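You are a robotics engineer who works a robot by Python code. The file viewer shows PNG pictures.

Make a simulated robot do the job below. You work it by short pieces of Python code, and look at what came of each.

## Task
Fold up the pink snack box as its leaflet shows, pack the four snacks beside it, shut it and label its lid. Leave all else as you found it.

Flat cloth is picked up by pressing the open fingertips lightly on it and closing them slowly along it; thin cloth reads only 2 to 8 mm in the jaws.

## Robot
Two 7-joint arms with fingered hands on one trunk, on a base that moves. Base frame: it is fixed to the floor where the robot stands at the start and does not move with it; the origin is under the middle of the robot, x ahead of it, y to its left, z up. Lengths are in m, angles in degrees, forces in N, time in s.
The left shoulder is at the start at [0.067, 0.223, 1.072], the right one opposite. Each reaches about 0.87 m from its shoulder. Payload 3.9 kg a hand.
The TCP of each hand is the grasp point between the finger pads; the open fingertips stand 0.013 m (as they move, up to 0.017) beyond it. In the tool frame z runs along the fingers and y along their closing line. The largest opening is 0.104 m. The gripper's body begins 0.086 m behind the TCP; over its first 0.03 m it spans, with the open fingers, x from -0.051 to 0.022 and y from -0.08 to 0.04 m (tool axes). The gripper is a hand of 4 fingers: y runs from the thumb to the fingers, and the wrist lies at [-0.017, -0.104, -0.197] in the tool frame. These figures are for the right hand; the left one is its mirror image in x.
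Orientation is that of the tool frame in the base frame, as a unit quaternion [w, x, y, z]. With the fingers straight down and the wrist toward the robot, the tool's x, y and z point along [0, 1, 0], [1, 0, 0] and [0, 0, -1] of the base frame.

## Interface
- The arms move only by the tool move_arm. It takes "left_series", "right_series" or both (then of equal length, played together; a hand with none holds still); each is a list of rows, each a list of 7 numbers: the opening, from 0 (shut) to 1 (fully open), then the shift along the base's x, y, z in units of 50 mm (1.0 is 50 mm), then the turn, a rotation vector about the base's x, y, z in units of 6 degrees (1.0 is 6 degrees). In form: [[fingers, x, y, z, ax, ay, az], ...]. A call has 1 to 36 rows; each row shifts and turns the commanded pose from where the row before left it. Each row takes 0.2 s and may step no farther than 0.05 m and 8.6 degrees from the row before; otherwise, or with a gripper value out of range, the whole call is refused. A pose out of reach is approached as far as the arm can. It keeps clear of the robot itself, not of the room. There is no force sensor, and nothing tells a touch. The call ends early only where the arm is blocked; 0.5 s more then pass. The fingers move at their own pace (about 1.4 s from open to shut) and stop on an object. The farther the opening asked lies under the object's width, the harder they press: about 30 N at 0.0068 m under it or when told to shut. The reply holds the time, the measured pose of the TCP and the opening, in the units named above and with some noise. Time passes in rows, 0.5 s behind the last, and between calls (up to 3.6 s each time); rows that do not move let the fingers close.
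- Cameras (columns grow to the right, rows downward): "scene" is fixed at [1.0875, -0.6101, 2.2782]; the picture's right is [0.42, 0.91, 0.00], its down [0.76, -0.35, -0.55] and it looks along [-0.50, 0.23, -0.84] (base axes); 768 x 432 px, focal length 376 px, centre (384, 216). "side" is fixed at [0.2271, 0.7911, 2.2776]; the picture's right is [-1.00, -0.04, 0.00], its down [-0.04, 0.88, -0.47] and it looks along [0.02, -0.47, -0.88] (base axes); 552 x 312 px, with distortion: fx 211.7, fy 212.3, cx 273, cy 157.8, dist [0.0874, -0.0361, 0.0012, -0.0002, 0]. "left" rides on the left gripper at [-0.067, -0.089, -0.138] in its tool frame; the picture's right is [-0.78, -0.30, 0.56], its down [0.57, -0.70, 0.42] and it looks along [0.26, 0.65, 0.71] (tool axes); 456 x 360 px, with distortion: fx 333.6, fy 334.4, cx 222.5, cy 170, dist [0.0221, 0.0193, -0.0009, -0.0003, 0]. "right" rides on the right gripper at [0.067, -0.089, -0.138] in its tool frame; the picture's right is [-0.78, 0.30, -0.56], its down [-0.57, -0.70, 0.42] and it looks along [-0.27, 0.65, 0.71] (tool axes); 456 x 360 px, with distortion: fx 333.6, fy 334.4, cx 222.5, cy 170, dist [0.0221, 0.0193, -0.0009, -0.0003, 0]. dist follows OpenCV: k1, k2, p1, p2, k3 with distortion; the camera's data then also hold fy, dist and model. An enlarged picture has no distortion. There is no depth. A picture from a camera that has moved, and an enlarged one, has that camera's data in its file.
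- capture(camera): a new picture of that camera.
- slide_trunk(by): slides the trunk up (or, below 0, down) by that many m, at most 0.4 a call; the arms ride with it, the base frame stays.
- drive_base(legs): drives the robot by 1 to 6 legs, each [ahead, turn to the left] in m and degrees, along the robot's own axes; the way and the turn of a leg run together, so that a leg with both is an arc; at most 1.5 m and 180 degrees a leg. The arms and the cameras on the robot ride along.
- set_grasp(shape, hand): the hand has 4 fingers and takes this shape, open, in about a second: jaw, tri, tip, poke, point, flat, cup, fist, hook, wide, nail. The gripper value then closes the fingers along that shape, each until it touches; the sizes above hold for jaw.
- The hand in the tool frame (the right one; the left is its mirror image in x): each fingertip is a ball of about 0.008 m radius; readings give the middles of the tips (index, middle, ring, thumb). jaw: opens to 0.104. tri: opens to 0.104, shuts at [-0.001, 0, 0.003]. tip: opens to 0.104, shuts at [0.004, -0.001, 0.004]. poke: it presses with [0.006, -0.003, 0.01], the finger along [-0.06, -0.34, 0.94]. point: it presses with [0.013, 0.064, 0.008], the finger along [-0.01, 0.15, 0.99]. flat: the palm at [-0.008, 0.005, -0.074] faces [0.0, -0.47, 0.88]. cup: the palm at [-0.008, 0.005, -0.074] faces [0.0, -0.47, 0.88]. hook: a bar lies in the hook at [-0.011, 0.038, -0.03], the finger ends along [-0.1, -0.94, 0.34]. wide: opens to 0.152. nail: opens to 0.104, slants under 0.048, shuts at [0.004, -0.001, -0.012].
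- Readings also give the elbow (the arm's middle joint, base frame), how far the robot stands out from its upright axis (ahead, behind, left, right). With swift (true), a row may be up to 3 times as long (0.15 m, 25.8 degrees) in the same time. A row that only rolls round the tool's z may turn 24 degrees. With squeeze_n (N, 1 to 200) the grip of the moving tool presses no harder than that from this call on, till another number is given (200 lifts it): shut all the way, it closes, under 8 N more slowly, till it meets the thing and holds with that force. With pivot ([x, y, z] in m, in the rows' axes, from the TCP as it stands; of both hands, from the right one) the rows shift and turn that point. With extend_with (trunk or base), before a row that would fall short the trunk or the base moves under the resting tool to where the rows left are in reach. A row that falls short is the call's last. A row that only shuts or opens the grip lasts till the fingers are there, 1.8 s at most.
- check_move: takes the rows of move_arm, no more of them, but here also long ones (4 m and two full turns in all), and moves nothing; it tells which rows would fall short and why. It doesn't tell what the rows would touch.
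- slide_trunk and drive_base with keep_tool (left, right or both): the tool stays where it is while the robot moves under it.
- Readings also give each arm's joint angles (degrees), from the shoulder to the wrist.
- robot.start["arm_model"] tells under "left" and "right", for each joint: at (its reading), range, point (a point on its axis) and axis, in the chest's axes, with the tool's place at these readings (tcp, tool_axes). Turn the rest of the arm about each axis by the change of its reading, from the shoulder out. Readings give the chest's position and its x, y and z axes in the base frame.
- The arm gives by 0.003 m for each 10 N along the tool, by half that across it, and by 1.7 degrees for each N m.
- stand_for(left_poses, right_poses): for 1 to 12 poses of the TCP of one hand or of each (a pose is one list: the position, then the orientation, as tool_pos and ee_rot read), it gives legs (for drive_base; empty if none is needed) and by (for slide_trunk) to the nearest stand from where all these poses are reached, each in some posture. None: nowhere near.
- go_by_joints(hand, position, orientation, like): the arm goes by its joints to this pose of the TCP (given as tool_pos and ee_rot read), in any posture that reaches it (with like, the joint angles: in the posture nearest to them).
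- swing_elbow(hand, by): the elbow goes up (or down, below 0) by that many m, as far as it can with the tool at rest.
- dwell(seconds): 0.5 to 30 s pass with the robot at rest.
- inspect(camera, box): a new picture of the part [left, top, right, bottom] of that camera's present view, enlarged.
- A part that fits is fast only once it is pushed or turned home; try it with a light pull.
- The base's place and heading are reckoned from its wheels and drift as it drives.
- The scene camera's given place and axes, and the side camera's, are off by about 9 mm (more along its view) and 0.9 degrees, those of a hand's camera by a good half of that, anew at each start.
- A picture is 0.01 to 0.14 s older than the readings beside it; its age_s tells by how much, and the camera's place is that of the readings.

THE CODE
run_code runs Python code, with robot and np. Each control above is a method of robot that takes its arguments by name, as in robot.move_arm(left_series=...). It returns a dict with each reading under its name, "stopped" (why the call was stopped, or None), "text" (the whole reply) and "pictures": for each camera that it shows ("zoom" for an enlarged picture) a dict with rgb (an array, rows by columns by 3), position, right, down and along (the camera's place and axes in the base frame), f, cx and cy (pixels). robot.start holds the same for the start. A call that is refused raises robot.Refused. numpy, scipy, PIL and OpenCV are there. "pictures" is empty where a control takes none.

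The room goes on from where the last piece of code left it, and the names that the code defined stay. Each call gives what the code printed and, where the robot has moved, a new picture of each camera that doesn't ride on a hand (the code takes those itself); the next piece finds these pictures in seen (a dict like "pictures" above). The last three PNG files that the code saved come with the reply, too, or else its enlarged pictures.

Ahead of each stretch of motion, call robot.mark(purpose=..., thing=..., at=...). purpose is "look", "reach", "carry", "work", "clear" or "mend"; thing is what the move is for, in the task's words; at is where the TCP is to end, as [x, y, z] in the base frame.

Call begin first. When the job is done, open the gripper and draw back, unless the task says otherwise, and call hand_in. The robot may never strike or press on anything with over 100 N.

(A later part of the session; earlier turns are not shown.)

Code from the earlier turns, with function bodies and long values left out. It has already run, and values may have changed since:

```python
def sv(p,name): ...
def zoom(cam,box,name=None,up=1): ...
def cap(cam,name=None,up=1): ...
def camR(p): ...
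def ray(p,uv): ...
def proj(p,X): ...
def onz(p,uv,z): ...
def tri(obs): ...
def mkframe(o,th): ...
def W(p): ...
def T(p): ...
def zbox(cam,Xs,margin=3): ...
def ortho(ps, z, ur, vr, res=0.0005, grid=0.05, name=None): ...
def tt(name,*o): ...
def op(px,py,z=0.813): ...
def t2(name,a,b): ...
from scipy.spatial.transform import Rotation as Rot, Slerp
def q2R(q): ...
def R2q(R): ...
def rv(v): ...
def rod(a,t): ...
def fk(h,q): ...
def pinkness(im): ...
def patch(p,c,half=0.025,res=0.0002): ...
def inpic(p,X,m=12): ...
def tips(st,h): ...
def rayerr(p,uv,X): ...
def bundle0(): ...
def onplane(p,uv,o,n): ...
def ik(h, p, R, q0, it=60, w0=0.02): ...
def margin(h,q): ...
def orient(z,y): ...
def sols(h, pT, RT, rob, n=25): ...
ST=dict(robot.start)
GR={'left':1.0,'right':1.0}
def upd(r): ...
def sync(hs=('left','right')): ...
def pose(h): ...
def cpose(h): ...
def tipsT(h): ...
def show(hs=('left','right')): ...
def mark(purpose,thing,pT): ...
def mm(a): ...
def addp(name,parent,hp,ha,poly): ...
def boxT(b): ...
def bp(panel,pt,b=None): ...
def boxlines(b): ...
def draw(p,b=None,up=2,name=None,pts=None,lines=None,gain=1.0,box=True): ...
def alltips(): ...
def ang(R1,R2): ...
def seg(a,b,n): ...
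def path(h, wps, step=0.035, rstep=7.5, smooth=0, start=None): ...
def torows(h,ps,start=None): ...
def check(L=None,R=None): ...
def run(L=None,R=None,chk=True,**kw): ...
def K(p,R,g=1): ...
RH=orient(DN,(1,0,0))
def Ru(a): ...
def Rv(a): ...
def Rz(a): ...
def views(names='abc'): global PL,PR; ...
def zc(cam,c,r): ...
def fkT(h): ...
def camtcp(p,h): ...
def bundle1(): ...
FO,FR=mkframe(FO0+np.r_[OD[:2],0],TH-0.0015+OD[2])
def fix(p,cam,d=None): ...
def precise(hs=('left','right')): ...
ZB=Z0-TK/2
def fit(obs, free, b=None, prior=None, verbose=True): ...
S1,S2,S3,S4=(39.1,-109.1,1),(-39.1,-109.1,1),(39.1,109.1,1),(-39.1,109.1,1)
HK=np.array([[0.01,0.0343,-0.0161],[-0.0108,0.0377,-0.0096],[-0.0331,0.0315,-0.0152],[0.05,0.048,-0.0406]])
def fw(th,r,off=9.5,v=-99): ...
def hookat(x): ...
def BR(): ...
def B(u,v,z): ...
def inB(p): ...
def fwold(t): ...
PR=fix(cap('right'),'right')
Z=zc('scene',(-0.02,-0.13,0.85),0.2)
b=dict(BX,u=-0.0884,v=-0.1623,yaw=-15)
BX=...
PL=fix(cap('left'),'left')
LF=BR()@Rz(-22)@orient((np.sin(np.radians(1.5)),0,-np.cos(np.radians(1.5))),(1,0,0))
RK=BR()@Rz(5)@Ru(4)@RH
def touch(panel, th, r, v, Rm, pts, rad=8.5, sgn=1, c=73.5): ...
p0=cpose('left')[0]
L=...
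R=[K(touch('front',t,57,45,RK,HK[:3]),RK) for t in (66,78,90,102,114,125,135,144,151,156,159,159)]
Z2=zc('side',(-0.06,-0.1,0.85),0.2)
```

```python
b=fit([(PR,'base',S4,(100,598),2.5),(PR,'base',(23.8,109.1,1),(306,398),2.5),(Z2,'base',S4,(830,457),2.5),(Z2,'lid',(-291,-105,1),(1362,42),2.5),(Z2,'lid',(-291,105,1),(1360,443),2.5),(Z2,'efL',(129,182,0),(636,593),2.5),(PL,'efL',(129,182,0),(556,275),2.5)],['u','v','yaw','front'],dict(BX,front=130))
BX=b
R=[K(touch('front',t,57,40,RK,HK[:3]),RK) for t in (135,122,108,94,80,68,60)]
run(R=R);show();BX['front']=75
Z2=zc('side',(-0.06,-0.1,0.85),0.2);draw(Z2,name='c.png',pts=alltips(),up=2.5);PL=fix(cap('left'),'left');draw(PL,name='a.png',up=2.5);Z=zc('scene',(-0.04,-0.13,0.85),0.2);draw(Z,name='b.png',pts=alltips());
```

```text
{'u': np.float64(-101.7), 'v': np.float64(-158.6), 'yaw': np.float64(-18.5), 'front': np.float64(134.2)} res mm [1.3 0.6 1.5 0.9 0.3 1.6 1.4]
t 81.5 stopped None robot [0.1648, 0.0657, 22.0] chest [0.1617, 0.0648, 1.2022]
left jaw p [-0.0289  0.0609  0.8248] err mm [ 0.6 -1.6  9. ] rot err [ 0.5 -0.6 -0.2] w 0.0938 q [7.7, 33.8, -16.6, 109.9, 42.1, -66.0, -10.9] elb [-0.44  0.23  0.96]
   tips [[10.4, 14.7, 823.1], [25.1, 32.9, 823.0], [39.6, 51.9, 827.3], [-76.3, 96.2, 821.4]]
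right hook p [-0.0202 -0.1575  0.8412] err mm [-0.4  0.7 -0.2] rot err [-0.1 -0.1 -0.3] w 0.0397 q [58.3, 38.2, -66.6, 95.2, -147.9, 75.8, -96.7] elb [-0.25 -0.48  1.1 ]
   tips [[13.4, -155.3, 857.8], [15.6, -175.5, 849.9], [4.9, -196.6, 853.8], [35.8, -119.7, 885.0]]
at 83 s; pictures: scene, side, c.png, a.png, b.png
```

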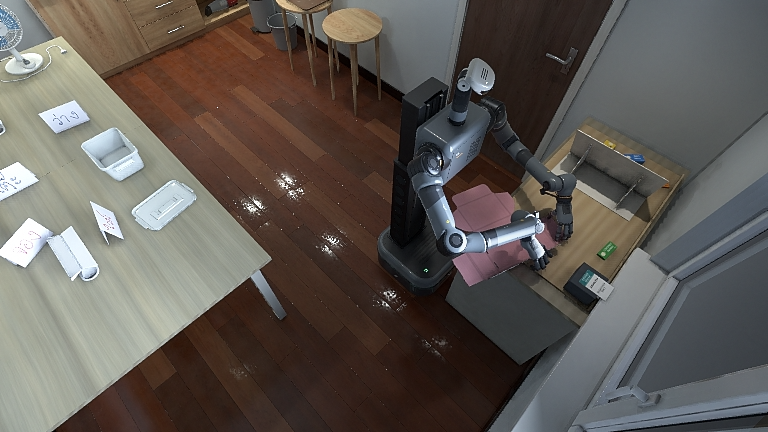

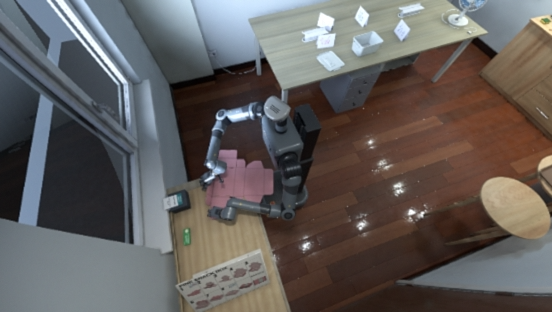

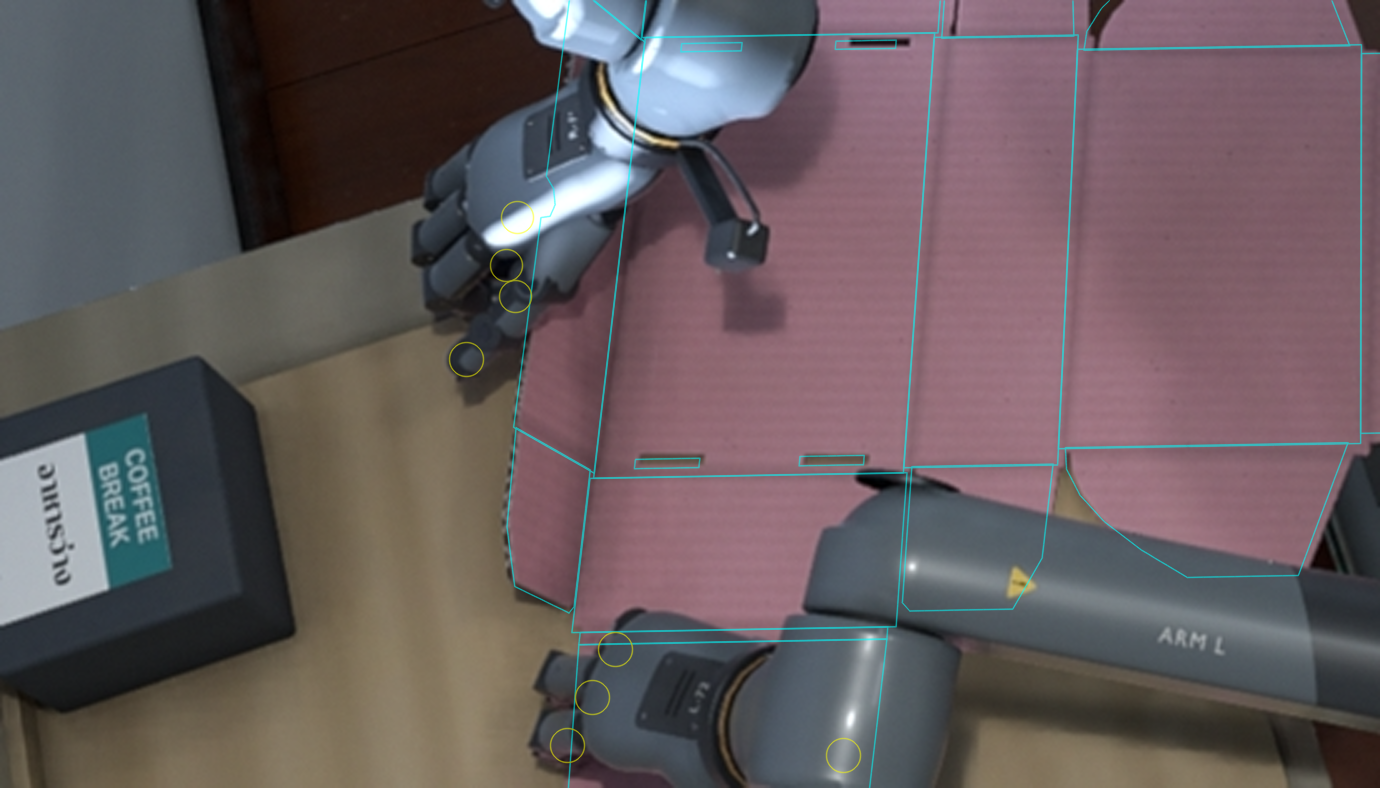

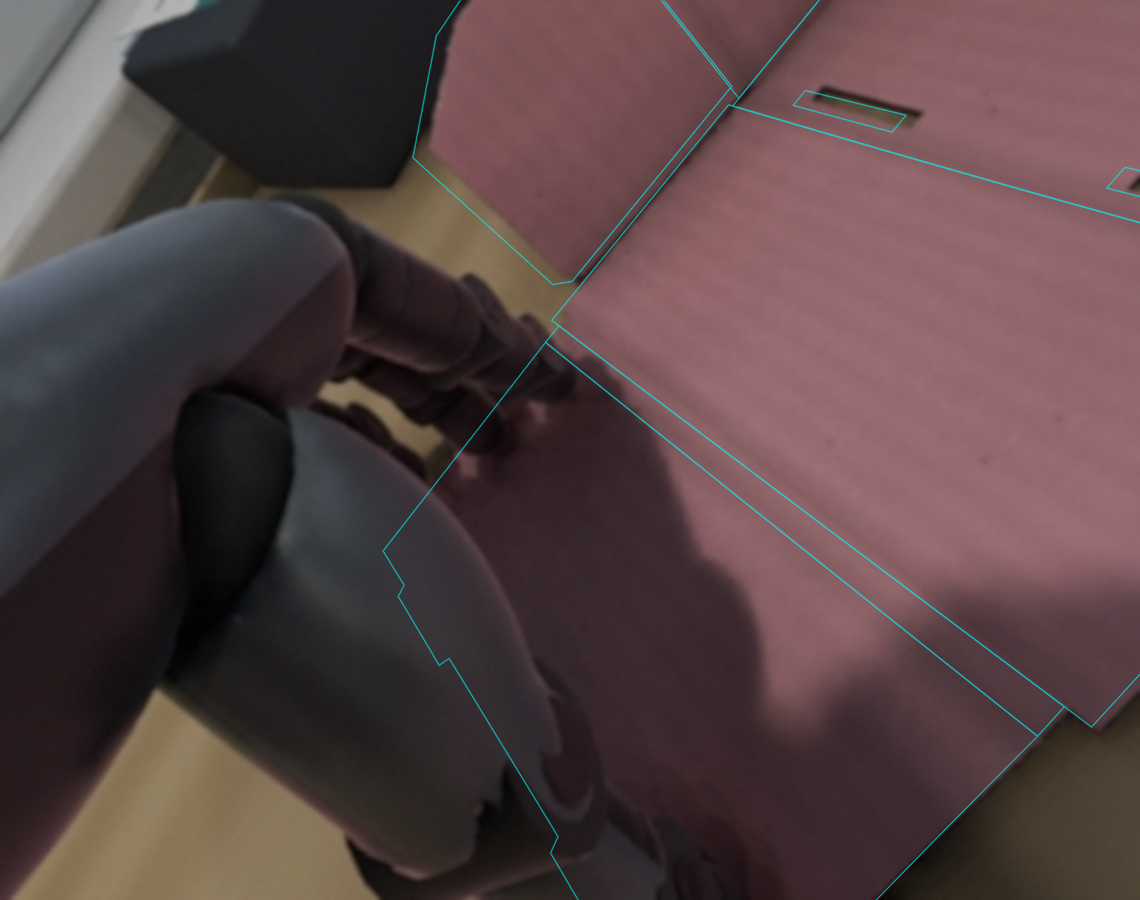

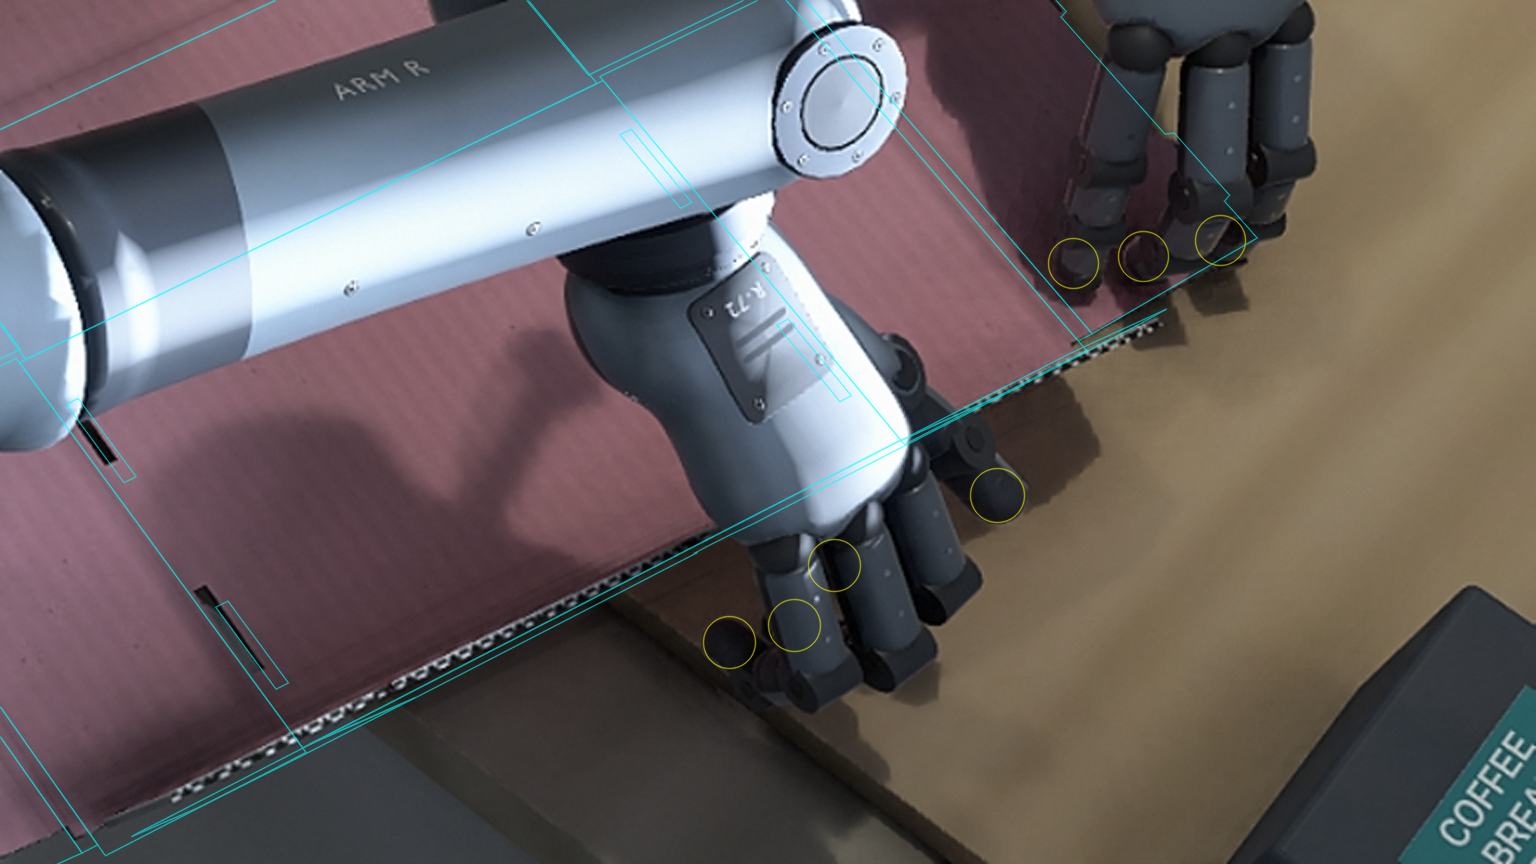

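```python
BX=fit([(Z2,'base',S4,(834,460),2.5),(Z2,'base',S3,(669,461),2.5),(Z2,'base',S2,(879,42),2.5),(Z2,'efL',(129,182,0),(513,585),2.5),(Z,'efL',(129,182,0),(1160,322),2),(Z,'efR',(129,-182,0),(173,797),2),(Z,'base',(23.8,-109.1,1),(201,590),2),(PL,'efL',(129,182,0),(430,148),2.5),(PL,'base',S3,(868,107),2.5)],['u','v','yaw','front'])
print(inB(alltips()).round(0))
Z2=zc('side',(-0.1,-0.15,0.85),0.35);draw(Z2,name='c.png',pts=alltips(),up=2.5);
```

```text
{'u': np.float64(-106.6), 'v': np.float64(-158.4), 'yaw': np.float64(-19.7), 'front': np.float64(72.1)} res mm [1.2 1.9 0.5 2.5 1.1 0.7 1.  2.3 2. ]
[[ 52. 202.  10.]
 [ 59. 224.  10.]
 [ 67. 247.  14.]
 [-57. 250.   8.]
 [112.  43.  44.]
 [121.  25.  36.]
 [118.   2.  40.]
 [121.  84.  72.]]
at 85 s; pictures: c.png
```

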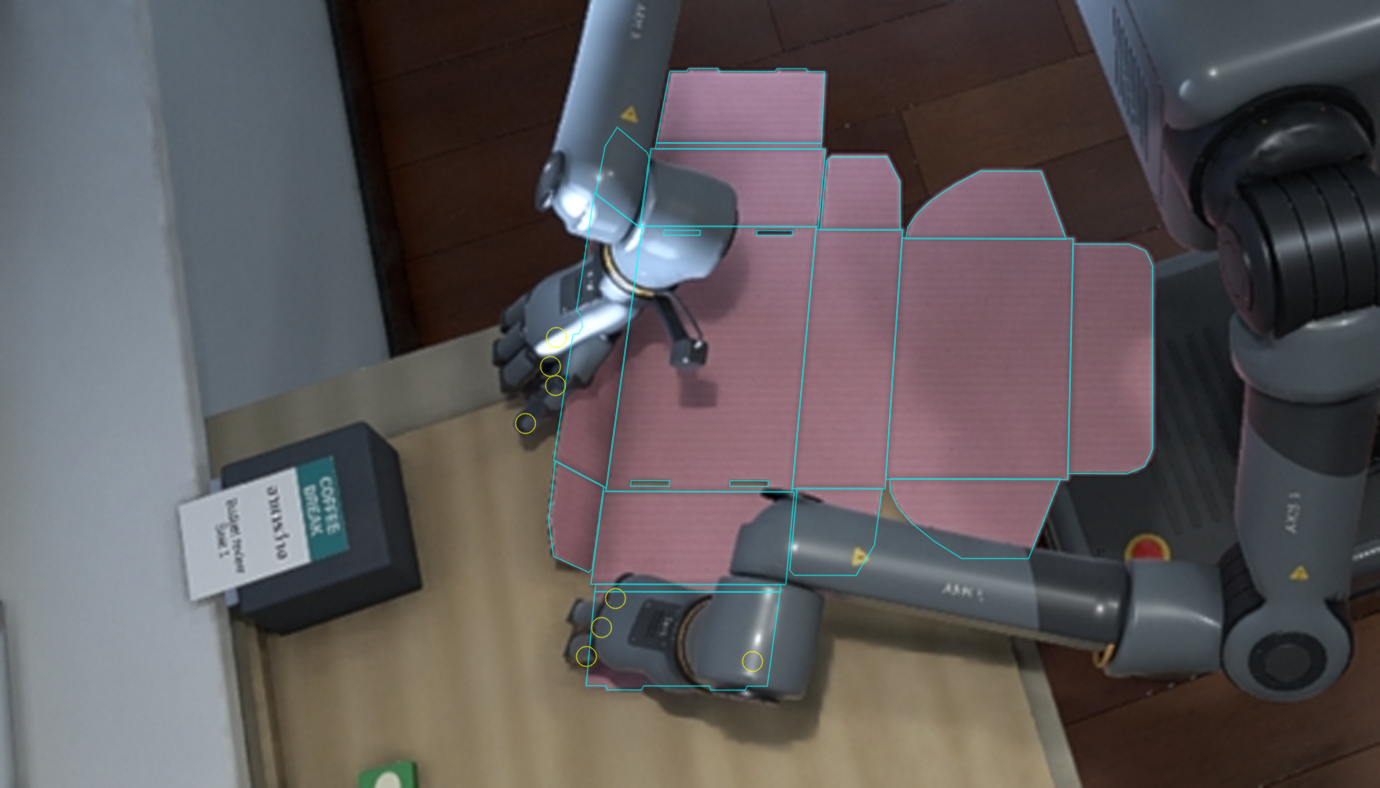

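```python
def chestT():
    return np.array(ST['chest position']),np.array(ST['chest axes']).T
def armpts(h,q=None):
    p,R,P,Ax=fk(h,q if q is not None else ST[h+'_joint angles']);c,C=chestT()
    return T(c+P@C.T),Ax@C.T@FR
P,Ax=armpts('left');print(inB(P).round(0),Ax[5]@BR())
JW=np.array([[0.0125,0.0587,0.0029],[-0.0113,0.0604,0.0045],[-0.0343,0.0598,-0.0001],[-0.0005,-0.0599,0.0017]])
def RB(psi,yaw=0): return BR()@Rz(yaw)@orient((0,1,0),(np.sin(np.radians(psi)),0,np.cos(np.radians(psi))))
def bw(th,r,v,psi,off=9.5):
    b=dict(BX,back=th);Rm=RB(psi,3);return K(bp('back',(-73.5-r,v,-off),b)-Rm@JW[0],Rm)
R70=RB(70,3);p0,R0=cpose('right');w=Rot.from_matrix(R70@R0.T).as_rotvec()
wp=[K(B(90,33,100),R0),K(B(-60,-120,110),rv(0.5*w)@R0),K(B(-225,-215,40),R70),K(B(-240,-205,-62),R70),K(bw(0,172,40,70,28)[0],R70)]
sweep=[(0,172,40,70),(10,168,42,70),(20,160,45,72),(28,146,50,76),(36,122,56,80),(45,101,62,84),(55,86,66,88),(66,75,70,92),(78,68,70,98),(90,66,70,106),(101,66,70,116),(111,66,70,125),(120,66,70,133),(127,66,70,139),(132,66,70,144)]
sw=[bw(*s) for s in sweep]
for s,k in zip(sweep,sw): print(s,inB(k[0]+JW@k[1].T).round(0).tolist())
check(R=wp);check(R=wp+sw)
```

```text
[[-438.   17.  389.]
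 [-458.   83.  389.]
 [-464.  132.  318.]
 [-448.  248.  150.]
 [-335.  250.  154.]
 [-102.  281.  205.]
 [ -69.  271.  162.]] [-0.1607 -0.9815  0.1045]
(0, 172, 40, 70) [[-246.0, 40.0, -9.0], [-236.0, 42.0, -31.0], [-228.0, 38.0, -53.0], [-352.0, 33.0, -62.0]]
(10, 168, 42, 70) [[-241.0, 42.0, 20.0], [-231.0, 44.0, -2.0], [-223.0, 40.0, -24.0], [-347.0, 35.0, -33.0]]
(20, 160, 45, 72) [[-227.0, 45.0, 46.0], [-218.0, 47.0, 24.0], [-211.0, 43.0, 2.0], [-336.0, 38.0, -3.0]]
(28, 146, 50, 76) [[-207.0, 50.0, 60.0], [-200.0, 52.0, 37.0], [-194.0, 48.0, 15.0], [-319.0, 43.0, 19.0]]
(36, 122, 56, 80) [[-178.0, 56.0, 64.0], [-172.0, 58.0, 41.0], [-168.0, 53.0, 18.0], [-292.0, 49.0, 31.0]]
(45, 101, 62, 84) [[-152.0, 62.0, 65.0], [-148.0, 64.0, 41.0], [-146.0, 59.0, 18.0], [-268.0, 55.0, 39.0]]
(55, 86, 66, 88) [[-131.0, 66.0, 65.0], [-128.0, 68.0, 41.0], [-128.0, 63.0, 18.0], [-248.0, 59.0, 48.0]]
(66, 75, 70, 92) [[-113.0, 70.0, 65.0], [-112.0, 72.0, 41.0], [-113.0, 67.0, 18.0], [-231.0, 63.0, 56.0]]
(78, 68, 70, 98) [[-97.0, 70.0, 65.0], [-99.0, 72.0, 41.0], [-102.0, 67.0, 18.0], [-216.0, 63.0, 68.0]]
(90, 66, 70, 106) [[-83.0, 70.0, 66.0], [-88.0, 71.0, 43.0], [-95.0, 66.0, 21.0], [-200.0, 63.0, 86.0]]
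(101, 66, 70, 116) [[-70.0, 70.0, 67.0], [-79.0, 71.0, 44.0], [-90.0, 66.0, 24.0], [-182.0, 63.0, 107.0]]
(111, 66, 70, 125) [[-59.0, 70.0, 65.0], [-71.0, 71.0, 45.0], [-84.0, 66.0, 26.0], [-163.0, 63.0, 122.0]]
(120, 66, 70, 133) [[-49.0, 70.0, 62.0], [-64.0, 71.0, 43.0], [-80.0, 65.0, 27.0], [-144.0, 64.0, 133.0]]
(127, 66, 70, 139) [[-41.0, 70.0, 58.0], [-58.0, 71.0, 42.0], [-76.0, 65.0, 27.0], [-129.0, 64.0, 139.0]]
(132, 66, 70, 144) [[-36.0, 70.0, 55.0], [-55.0, 71.0, 40.0], [-73.0, 65.0, 27.0], [-116.0, 65.0, 144.0]]
every row is in reach
every row is in reach
at 87 s; pictures: scene, side
```

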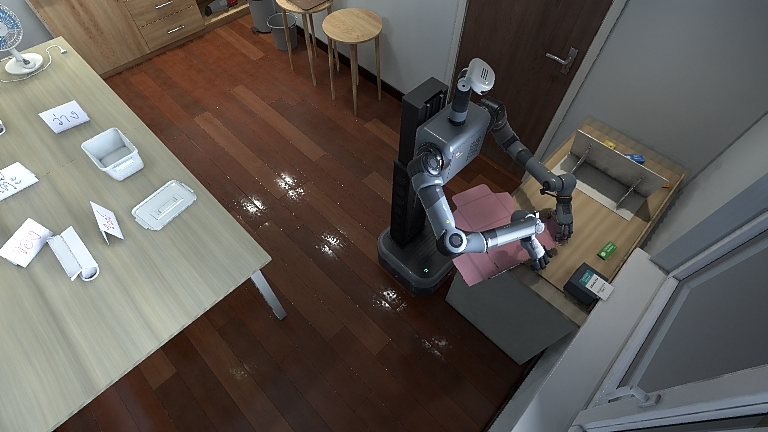

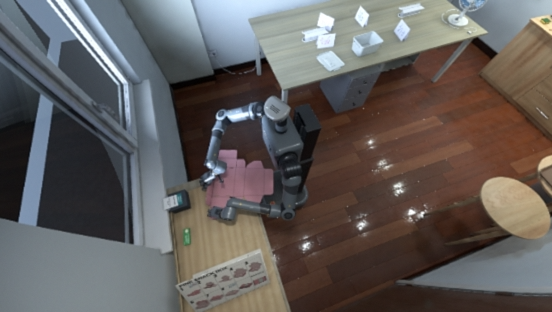

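```python
print(inB(T(onz(Z2,np.array((790,493))/2.5,ZB+0.225))))
sweep=[(0,172,40,70),(10,168,42,70),(20,161,45,73),(28,150,50,79),(36,128,56,85),(45,107,62,90),(55,90,66,95),(66,78,70,100),(78,68,70,106),(90,66,70,112),(101,66,70,119),(111,66,70,126),(120,66,70,133),(127,66,70,139),(132,66,70,144)]
sw=[bw(*s) for s in sweep]
mark('reach','back wall and lid of the snack box',wp[-1][0])
run(R=path('right',[(B(90,33,100),R0,1,0.025)]))
upd(robot.set_grasp(shape='jaw',hand='right'));GR['right']=1.0
R=path('right',[(k[0],k[1],1,0.04) for k in wp[1:]],smooth=2)
run(R=R);show();print(inB(alltips()).round(0))
PR=fix(cap('right'),'right');draw(PR,name='a.png',pts=alltips(),up=2.5);Z=zc('scene',(-0.25,-0.13,0.85),0.3);draw(Z,name='b.png',pts=alltips());
```

```text
[[-116.2986  186.9158  225.    ]]
t 95.7 stopped None robot [0.1648, 0.0657, 22.0] chest [0.1617, 0.064, 1.201]
left jaw p [-0.0292  0.0609  0.8252] err mm [ 0.4 -1.6  9.4] rot err [ 0.5 -0.7 -0.1] w 0.0941 q [7.7, 33.8, -16.5, 110.0, 42.0, -66.1, -10.9] elb [-0.44  0.23  0.96]
   tips [[10.3, 14.8, 823.6], [24.9, 32.9, 823.5], [39.4, 52.0, 827.8], [-75.0, 95.7, 821.6]]
right jaw p [-0.375  -0.0261  0.7526] err mm [-1.2  0.1 -1.1] rot err [-0.1 -0.2 -0.2] w 0.104 q [-10.0, 21.0, -70.7, 70.8, -145.6, -62.1, -133.7] elb [-0.55 -0.45  0.92]
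   tips [[-326.0, -37.8, 783.7], [-316.8, -40.0, 762.9], [-310.0, -47.0, 740.6], [-429.0, -8.4, 732.0]]
[[  52.  202.   10.]
 [  59.  224.   10.]
 [  67.  247.   14.]
 [ -56.  250.    8.]
 [-247.   40.  -30.]
 [-238.   41.  -51.]
 [-229.   36.  -73.]
 [-354.   33.  -82.]]
at 97 s; pictures: scene, side, a.png, b.png
```

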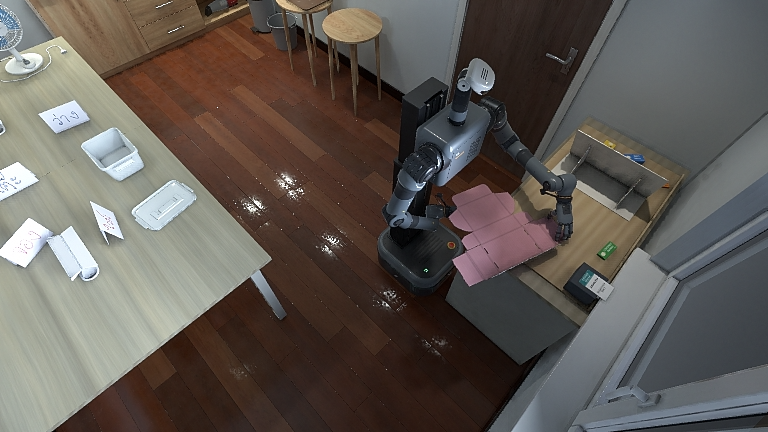

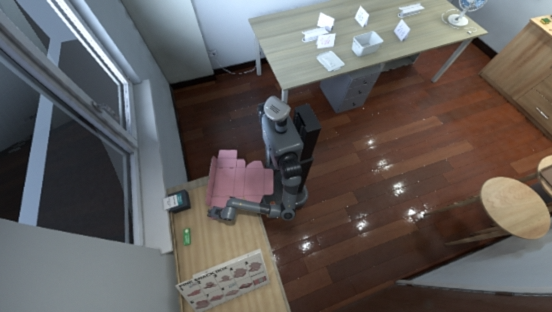

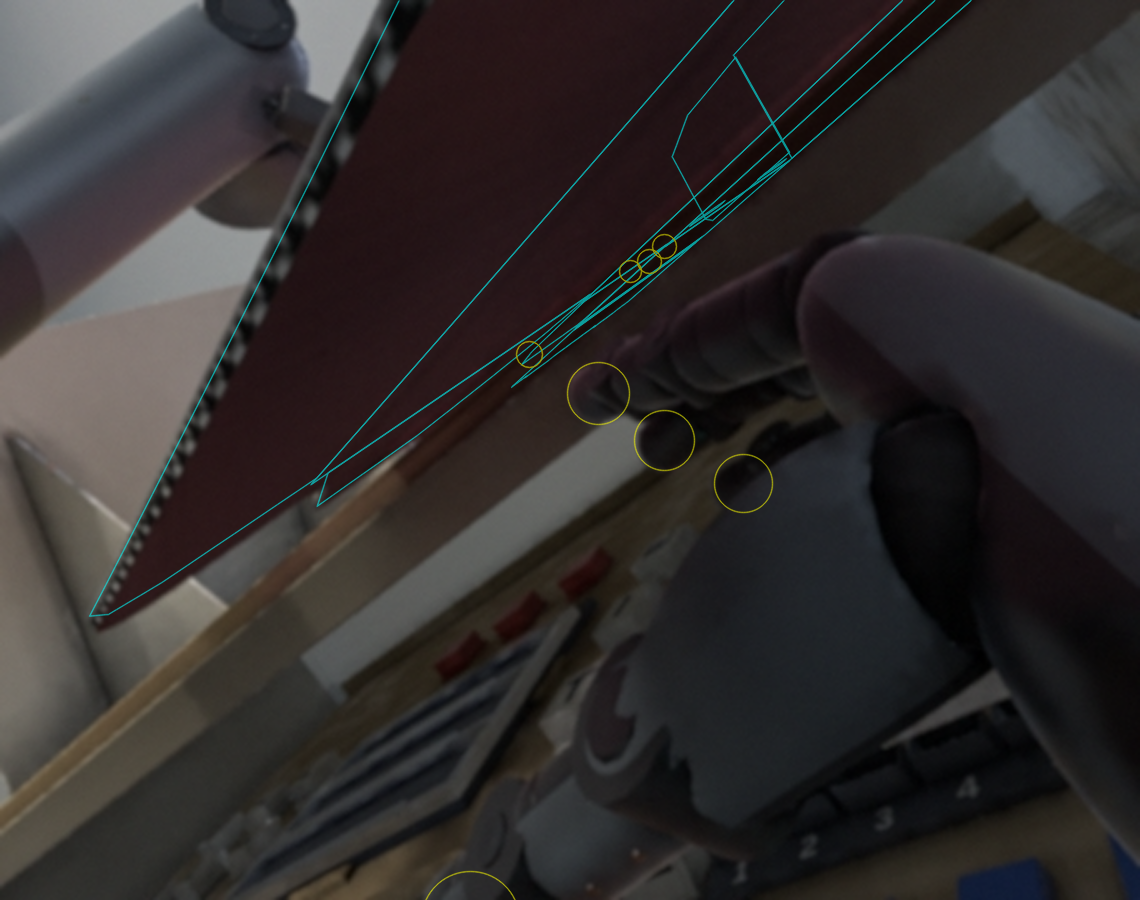

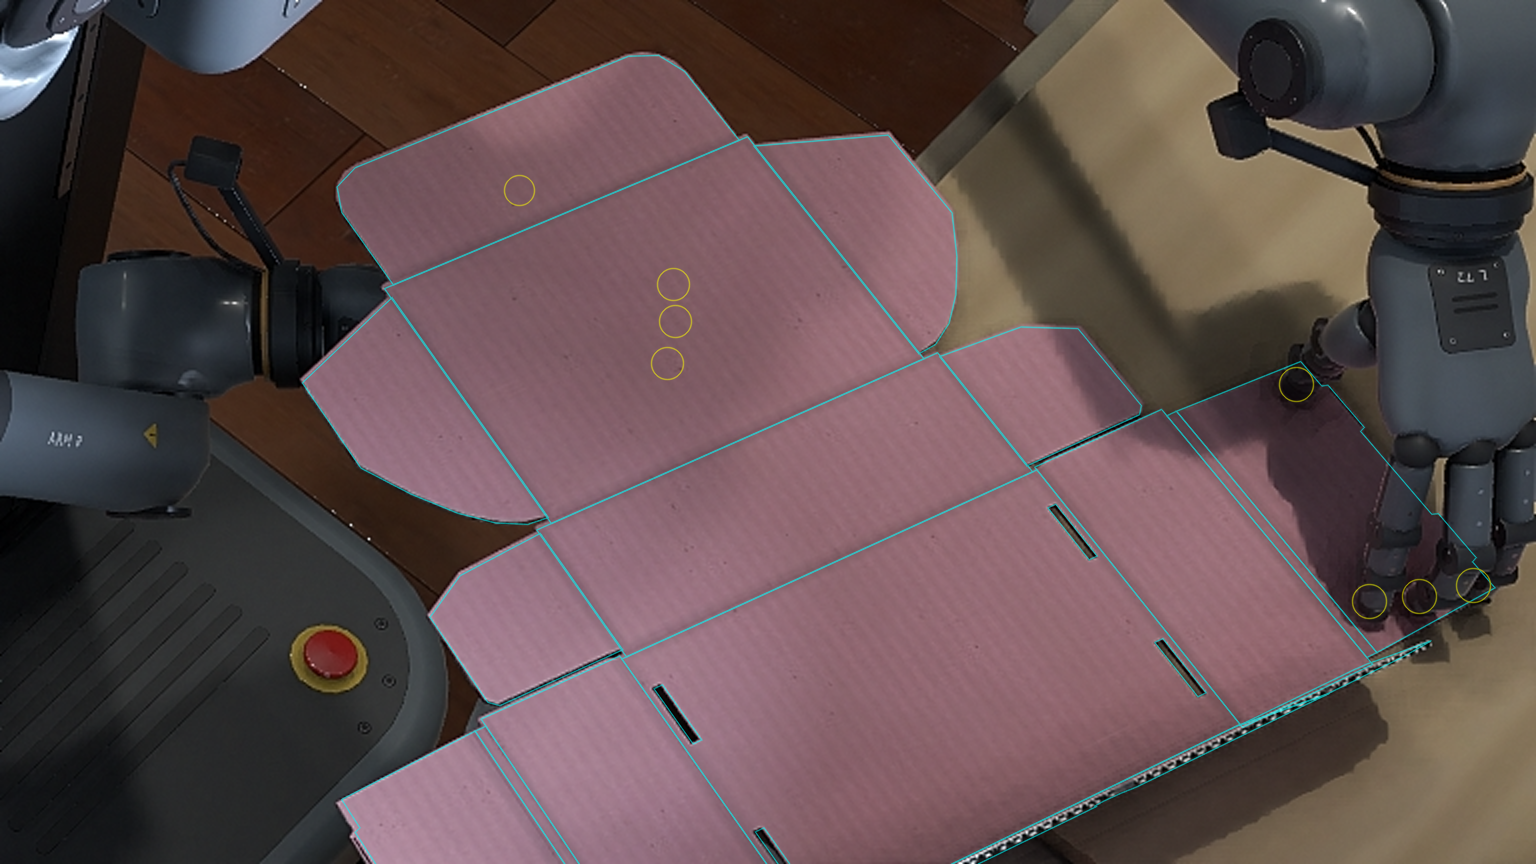

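```python
mark('work','back wall of the snack box',sw[-1][0])
R=path('right',[(k[0],k[1],1,0.03) for k in sw[:10]],rstep=8)
print(len(R));run(R=R);show();print(inB(alltips()).round(0));BX['back']=90
PL=fix(cap('left'),'left');draw(PL,name='a.png',pts=alltips(),up=2.5);Z=zc('scene',(-0.12,-0.13,0.92),0.27);draw(Z,name='b.png',pts=alltips());Z2=zc('side',(-0.12,-0.13,0.9),0.27);draw(Z2,name='c.png',pts=alltips(),up=2.5);
```

```text
11
t 99.3 stopped None robot [0.1648, 0.0657, 22.0] chest [0.1619, 0.0649, 1.2013]
left jaw p [-0.0279  0.0619  0.8269] err mm [ 1.6 -0.6 11.1] rot err [ 0.5 -0.2  0.2] w 0.0929 q [8.2, 33.7, -16.6, 109.7, 42.0, -66.8, -10.1] elb [-0.44  0.22  0.96]
   tips [[11.9, 15.7, 826.5], [26.2, 35.2, 824.0], [40.7, 53.4, 829.0], [-69.7, 93.0, 823.4]]
right jaw p [-0.2206 -0.0517  0.8901] err mm [-2.  -1.3  0.2] rot err [ 0.3  0.1 -0.3] w 0.1003 q [-33.6, 11.0, -38.3, 111.8, -112.0, 7.7, -151.1] elb [-0.66 -0.4   0.95]
   tips [[-164.3, -67.6, 880.2], [-170.8, -63.1, 857.4], [-180.5, -64.9, 835.1], [-273.6, -34.2, 913.2]]
[[  53.  204.   13.]
 [  60.  227.   10.]
 [  67.  249.   15.]
 [ -50.  249.   10.]
 [ -85.   66.   67.]
 [ -93.   68.   44.]
 [-101.   63.   22.]
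 [-199.   61.  100.]]
at 101 s; pictures: scene, side, a.png, b.png, c.png
```

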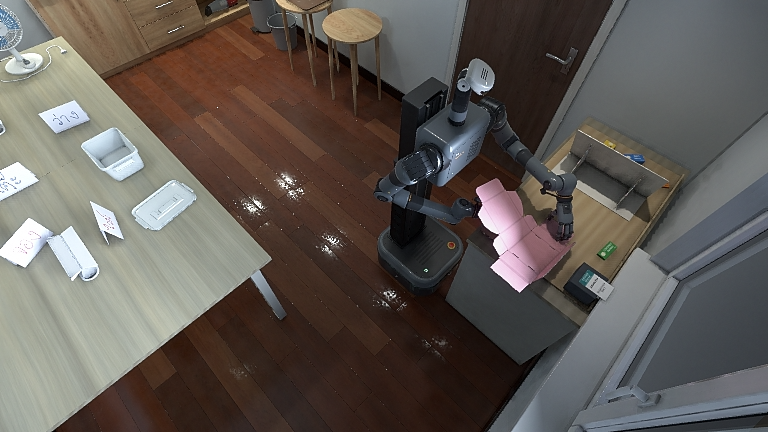

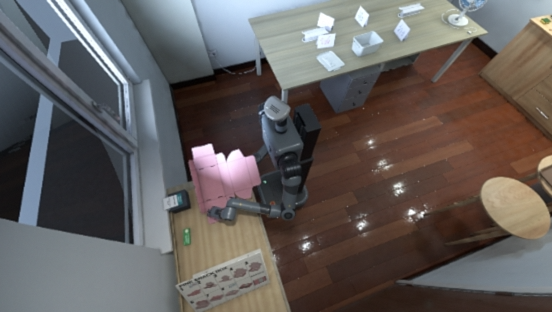

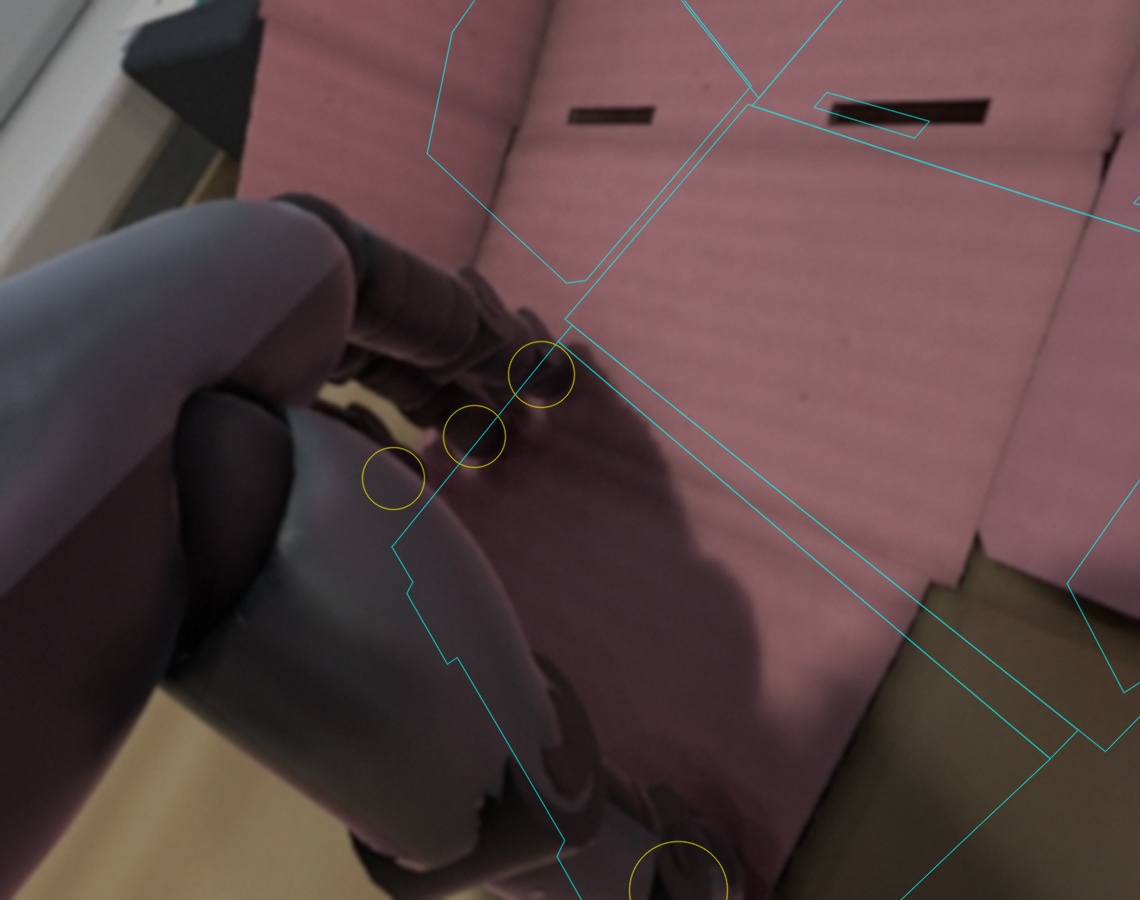

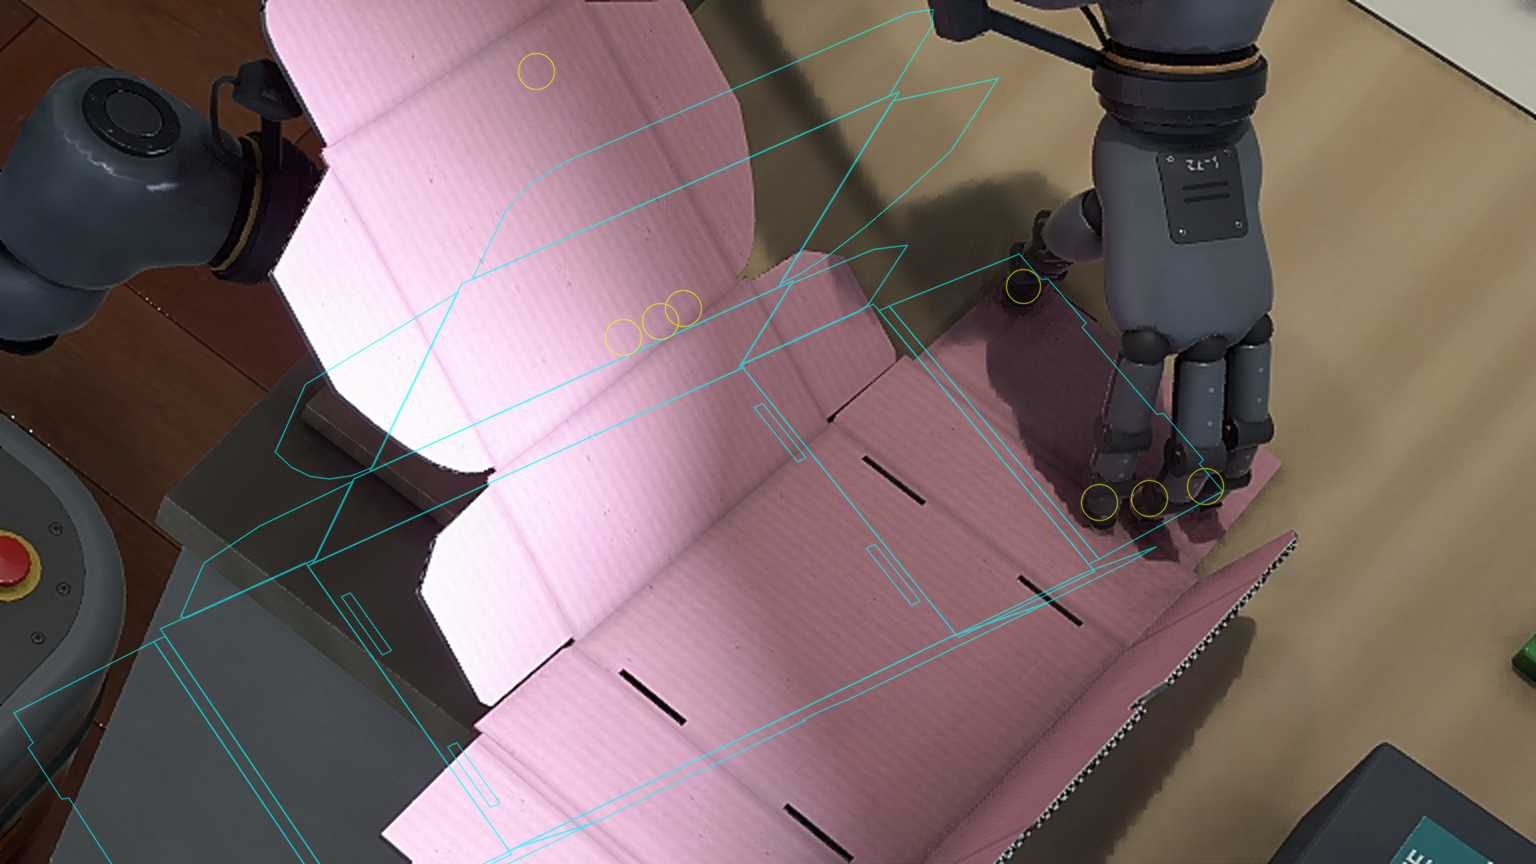

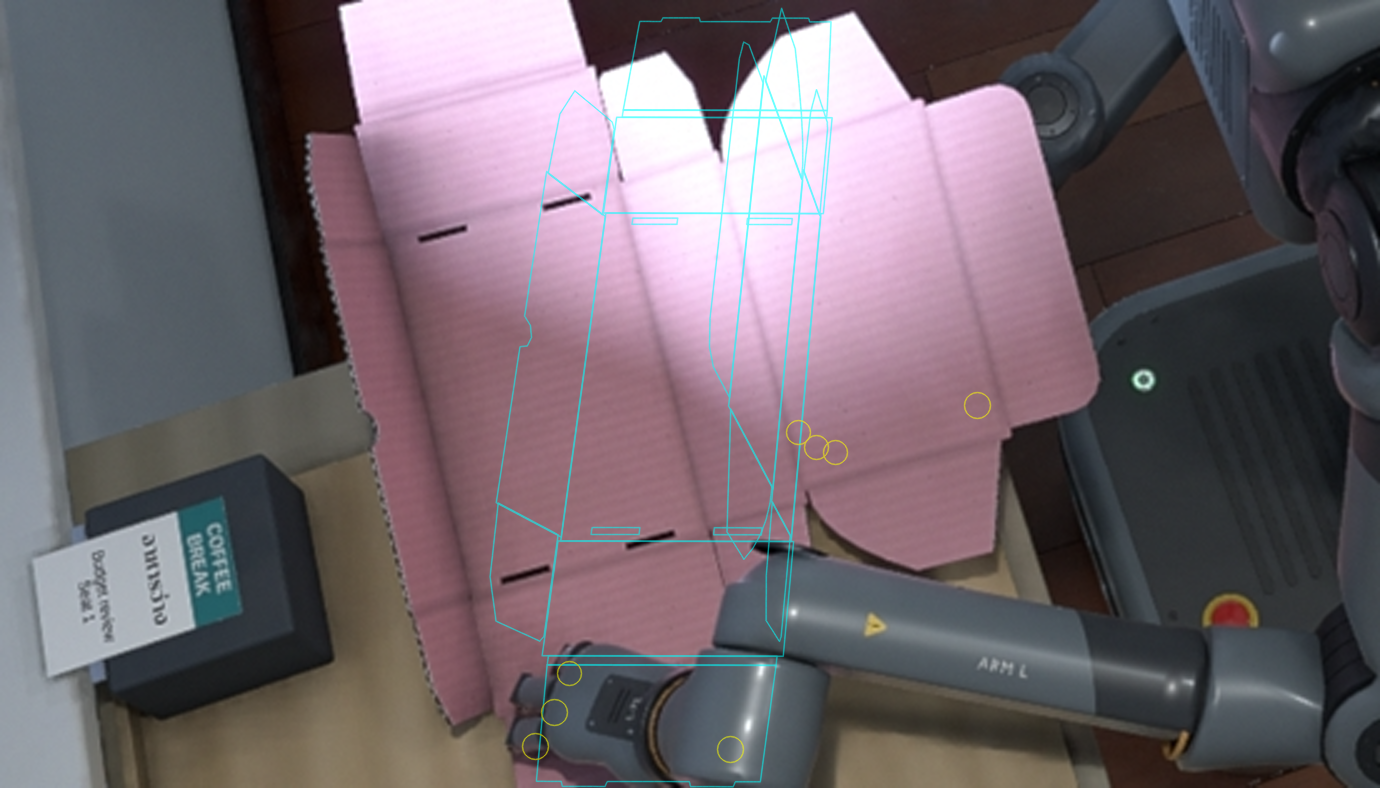

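```python
b=dict(BX,yaw=0,u=-0.02,v=-0.15,z=ZB+0.05,roll=-20,back=20,sideL=10)
obs=[(Z,'base',S1,(818,832),2),(Z,'base',S2,(653,697),2),(Z,'base',S3,(1050,600),2),(Z,'base',S4,(894,480),2),(Z,'lid',(-291,-105,1),(322,155),2),(Z,'dustR',(-262,-168.5,1),(273,273),2),(Z,'ebR',(-129,-182,1),(421,591),2),(Z,'efL',(129,182,0),(1294,535),2),(Z,'inL',(68.2,266.3,1),(1282,462),2),(Z,'sideL',(-75.2,189.3,1),(904,355),2),(Z,'sideL',(75.2,189.3,1),(1199,578),2),(Z,'sideR',(-75.2,-189.3,1),(474,724),2),(Z,'inR',(-68.2,-266.3,1),(381,833),2),
(Z2,'base',S1,(442,233),2.5),(Z2,'base',S2,(566,202),2.5),(Z2,'base',S3,(526,575),2.5),(Z2,'base',S4,(650,540),2.5),(Z2,'lid',(-291,-105,1),(920,99),2.5),(Z2,'lid',(-291,105,1),(1011,436),2.5),(Z2,'dustL',(-262,168.5,1),(993,552),2.5),(Z2,'efL',(129,182,0),(453,723),2.5),(Z2,'ebR',(-129,-182,1),(666,52),2.5)]
B1=fit(obs,['u','v','z','yaw','roll','pitch','back','lid','front','sideL','topL','inL','sideR'],b,prior={'topL':5,'inL':5})
draw(Z,B1,name='b.png',pts=alltips());draw(Z2,B1,name='c.png',pts=alltips(),up=2.5);
Rp,tp=boxT(B1)['back'];print(((tipsT('right')-tp)@Rp*1000).round(0))
Rp,tp=boxT(B1)['inL'];print(((tipsT('left')-tp)@Rp*1000).round(0))
```

```text
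{'u': np.float64(-22.7), 'v': np.float64(-151.7), 'z': np.float64(874.7), 'yaw': np.float64(-3.1), 'roll': np.float64(-20.4), 'pitch': np.float64(-0.1), 'back': np.float64(25.0), 'lid': np.float64(1.8), 'front': np.float64(71.8), 'sideL': np.float64(3.8), 'topL': np.float64(8.7), 'inL': np.float64(7.9), 'sideR': np.float64(-4.9)} res mm [2.6 2.7 1.4 1.5 2.9 2.3 2.3 0.9 0.5 0.8 0.6 0.9 0.4 3.  2.3 1.  0.8 2.2 4.3 3.4 1.1 3.2]
[[-153.   70.   -2.]
 [-150.   82.  -22.]
 [-150.   87.  -46.]
 [-270.   84.  -11.]]
[[ 26. 179.  14.]
 [ 39. 200.  11.]
 [ 52. 218.  16.]
 [-60. 252.  11.]]
at 101 s; pictures: b.png, c.png
```

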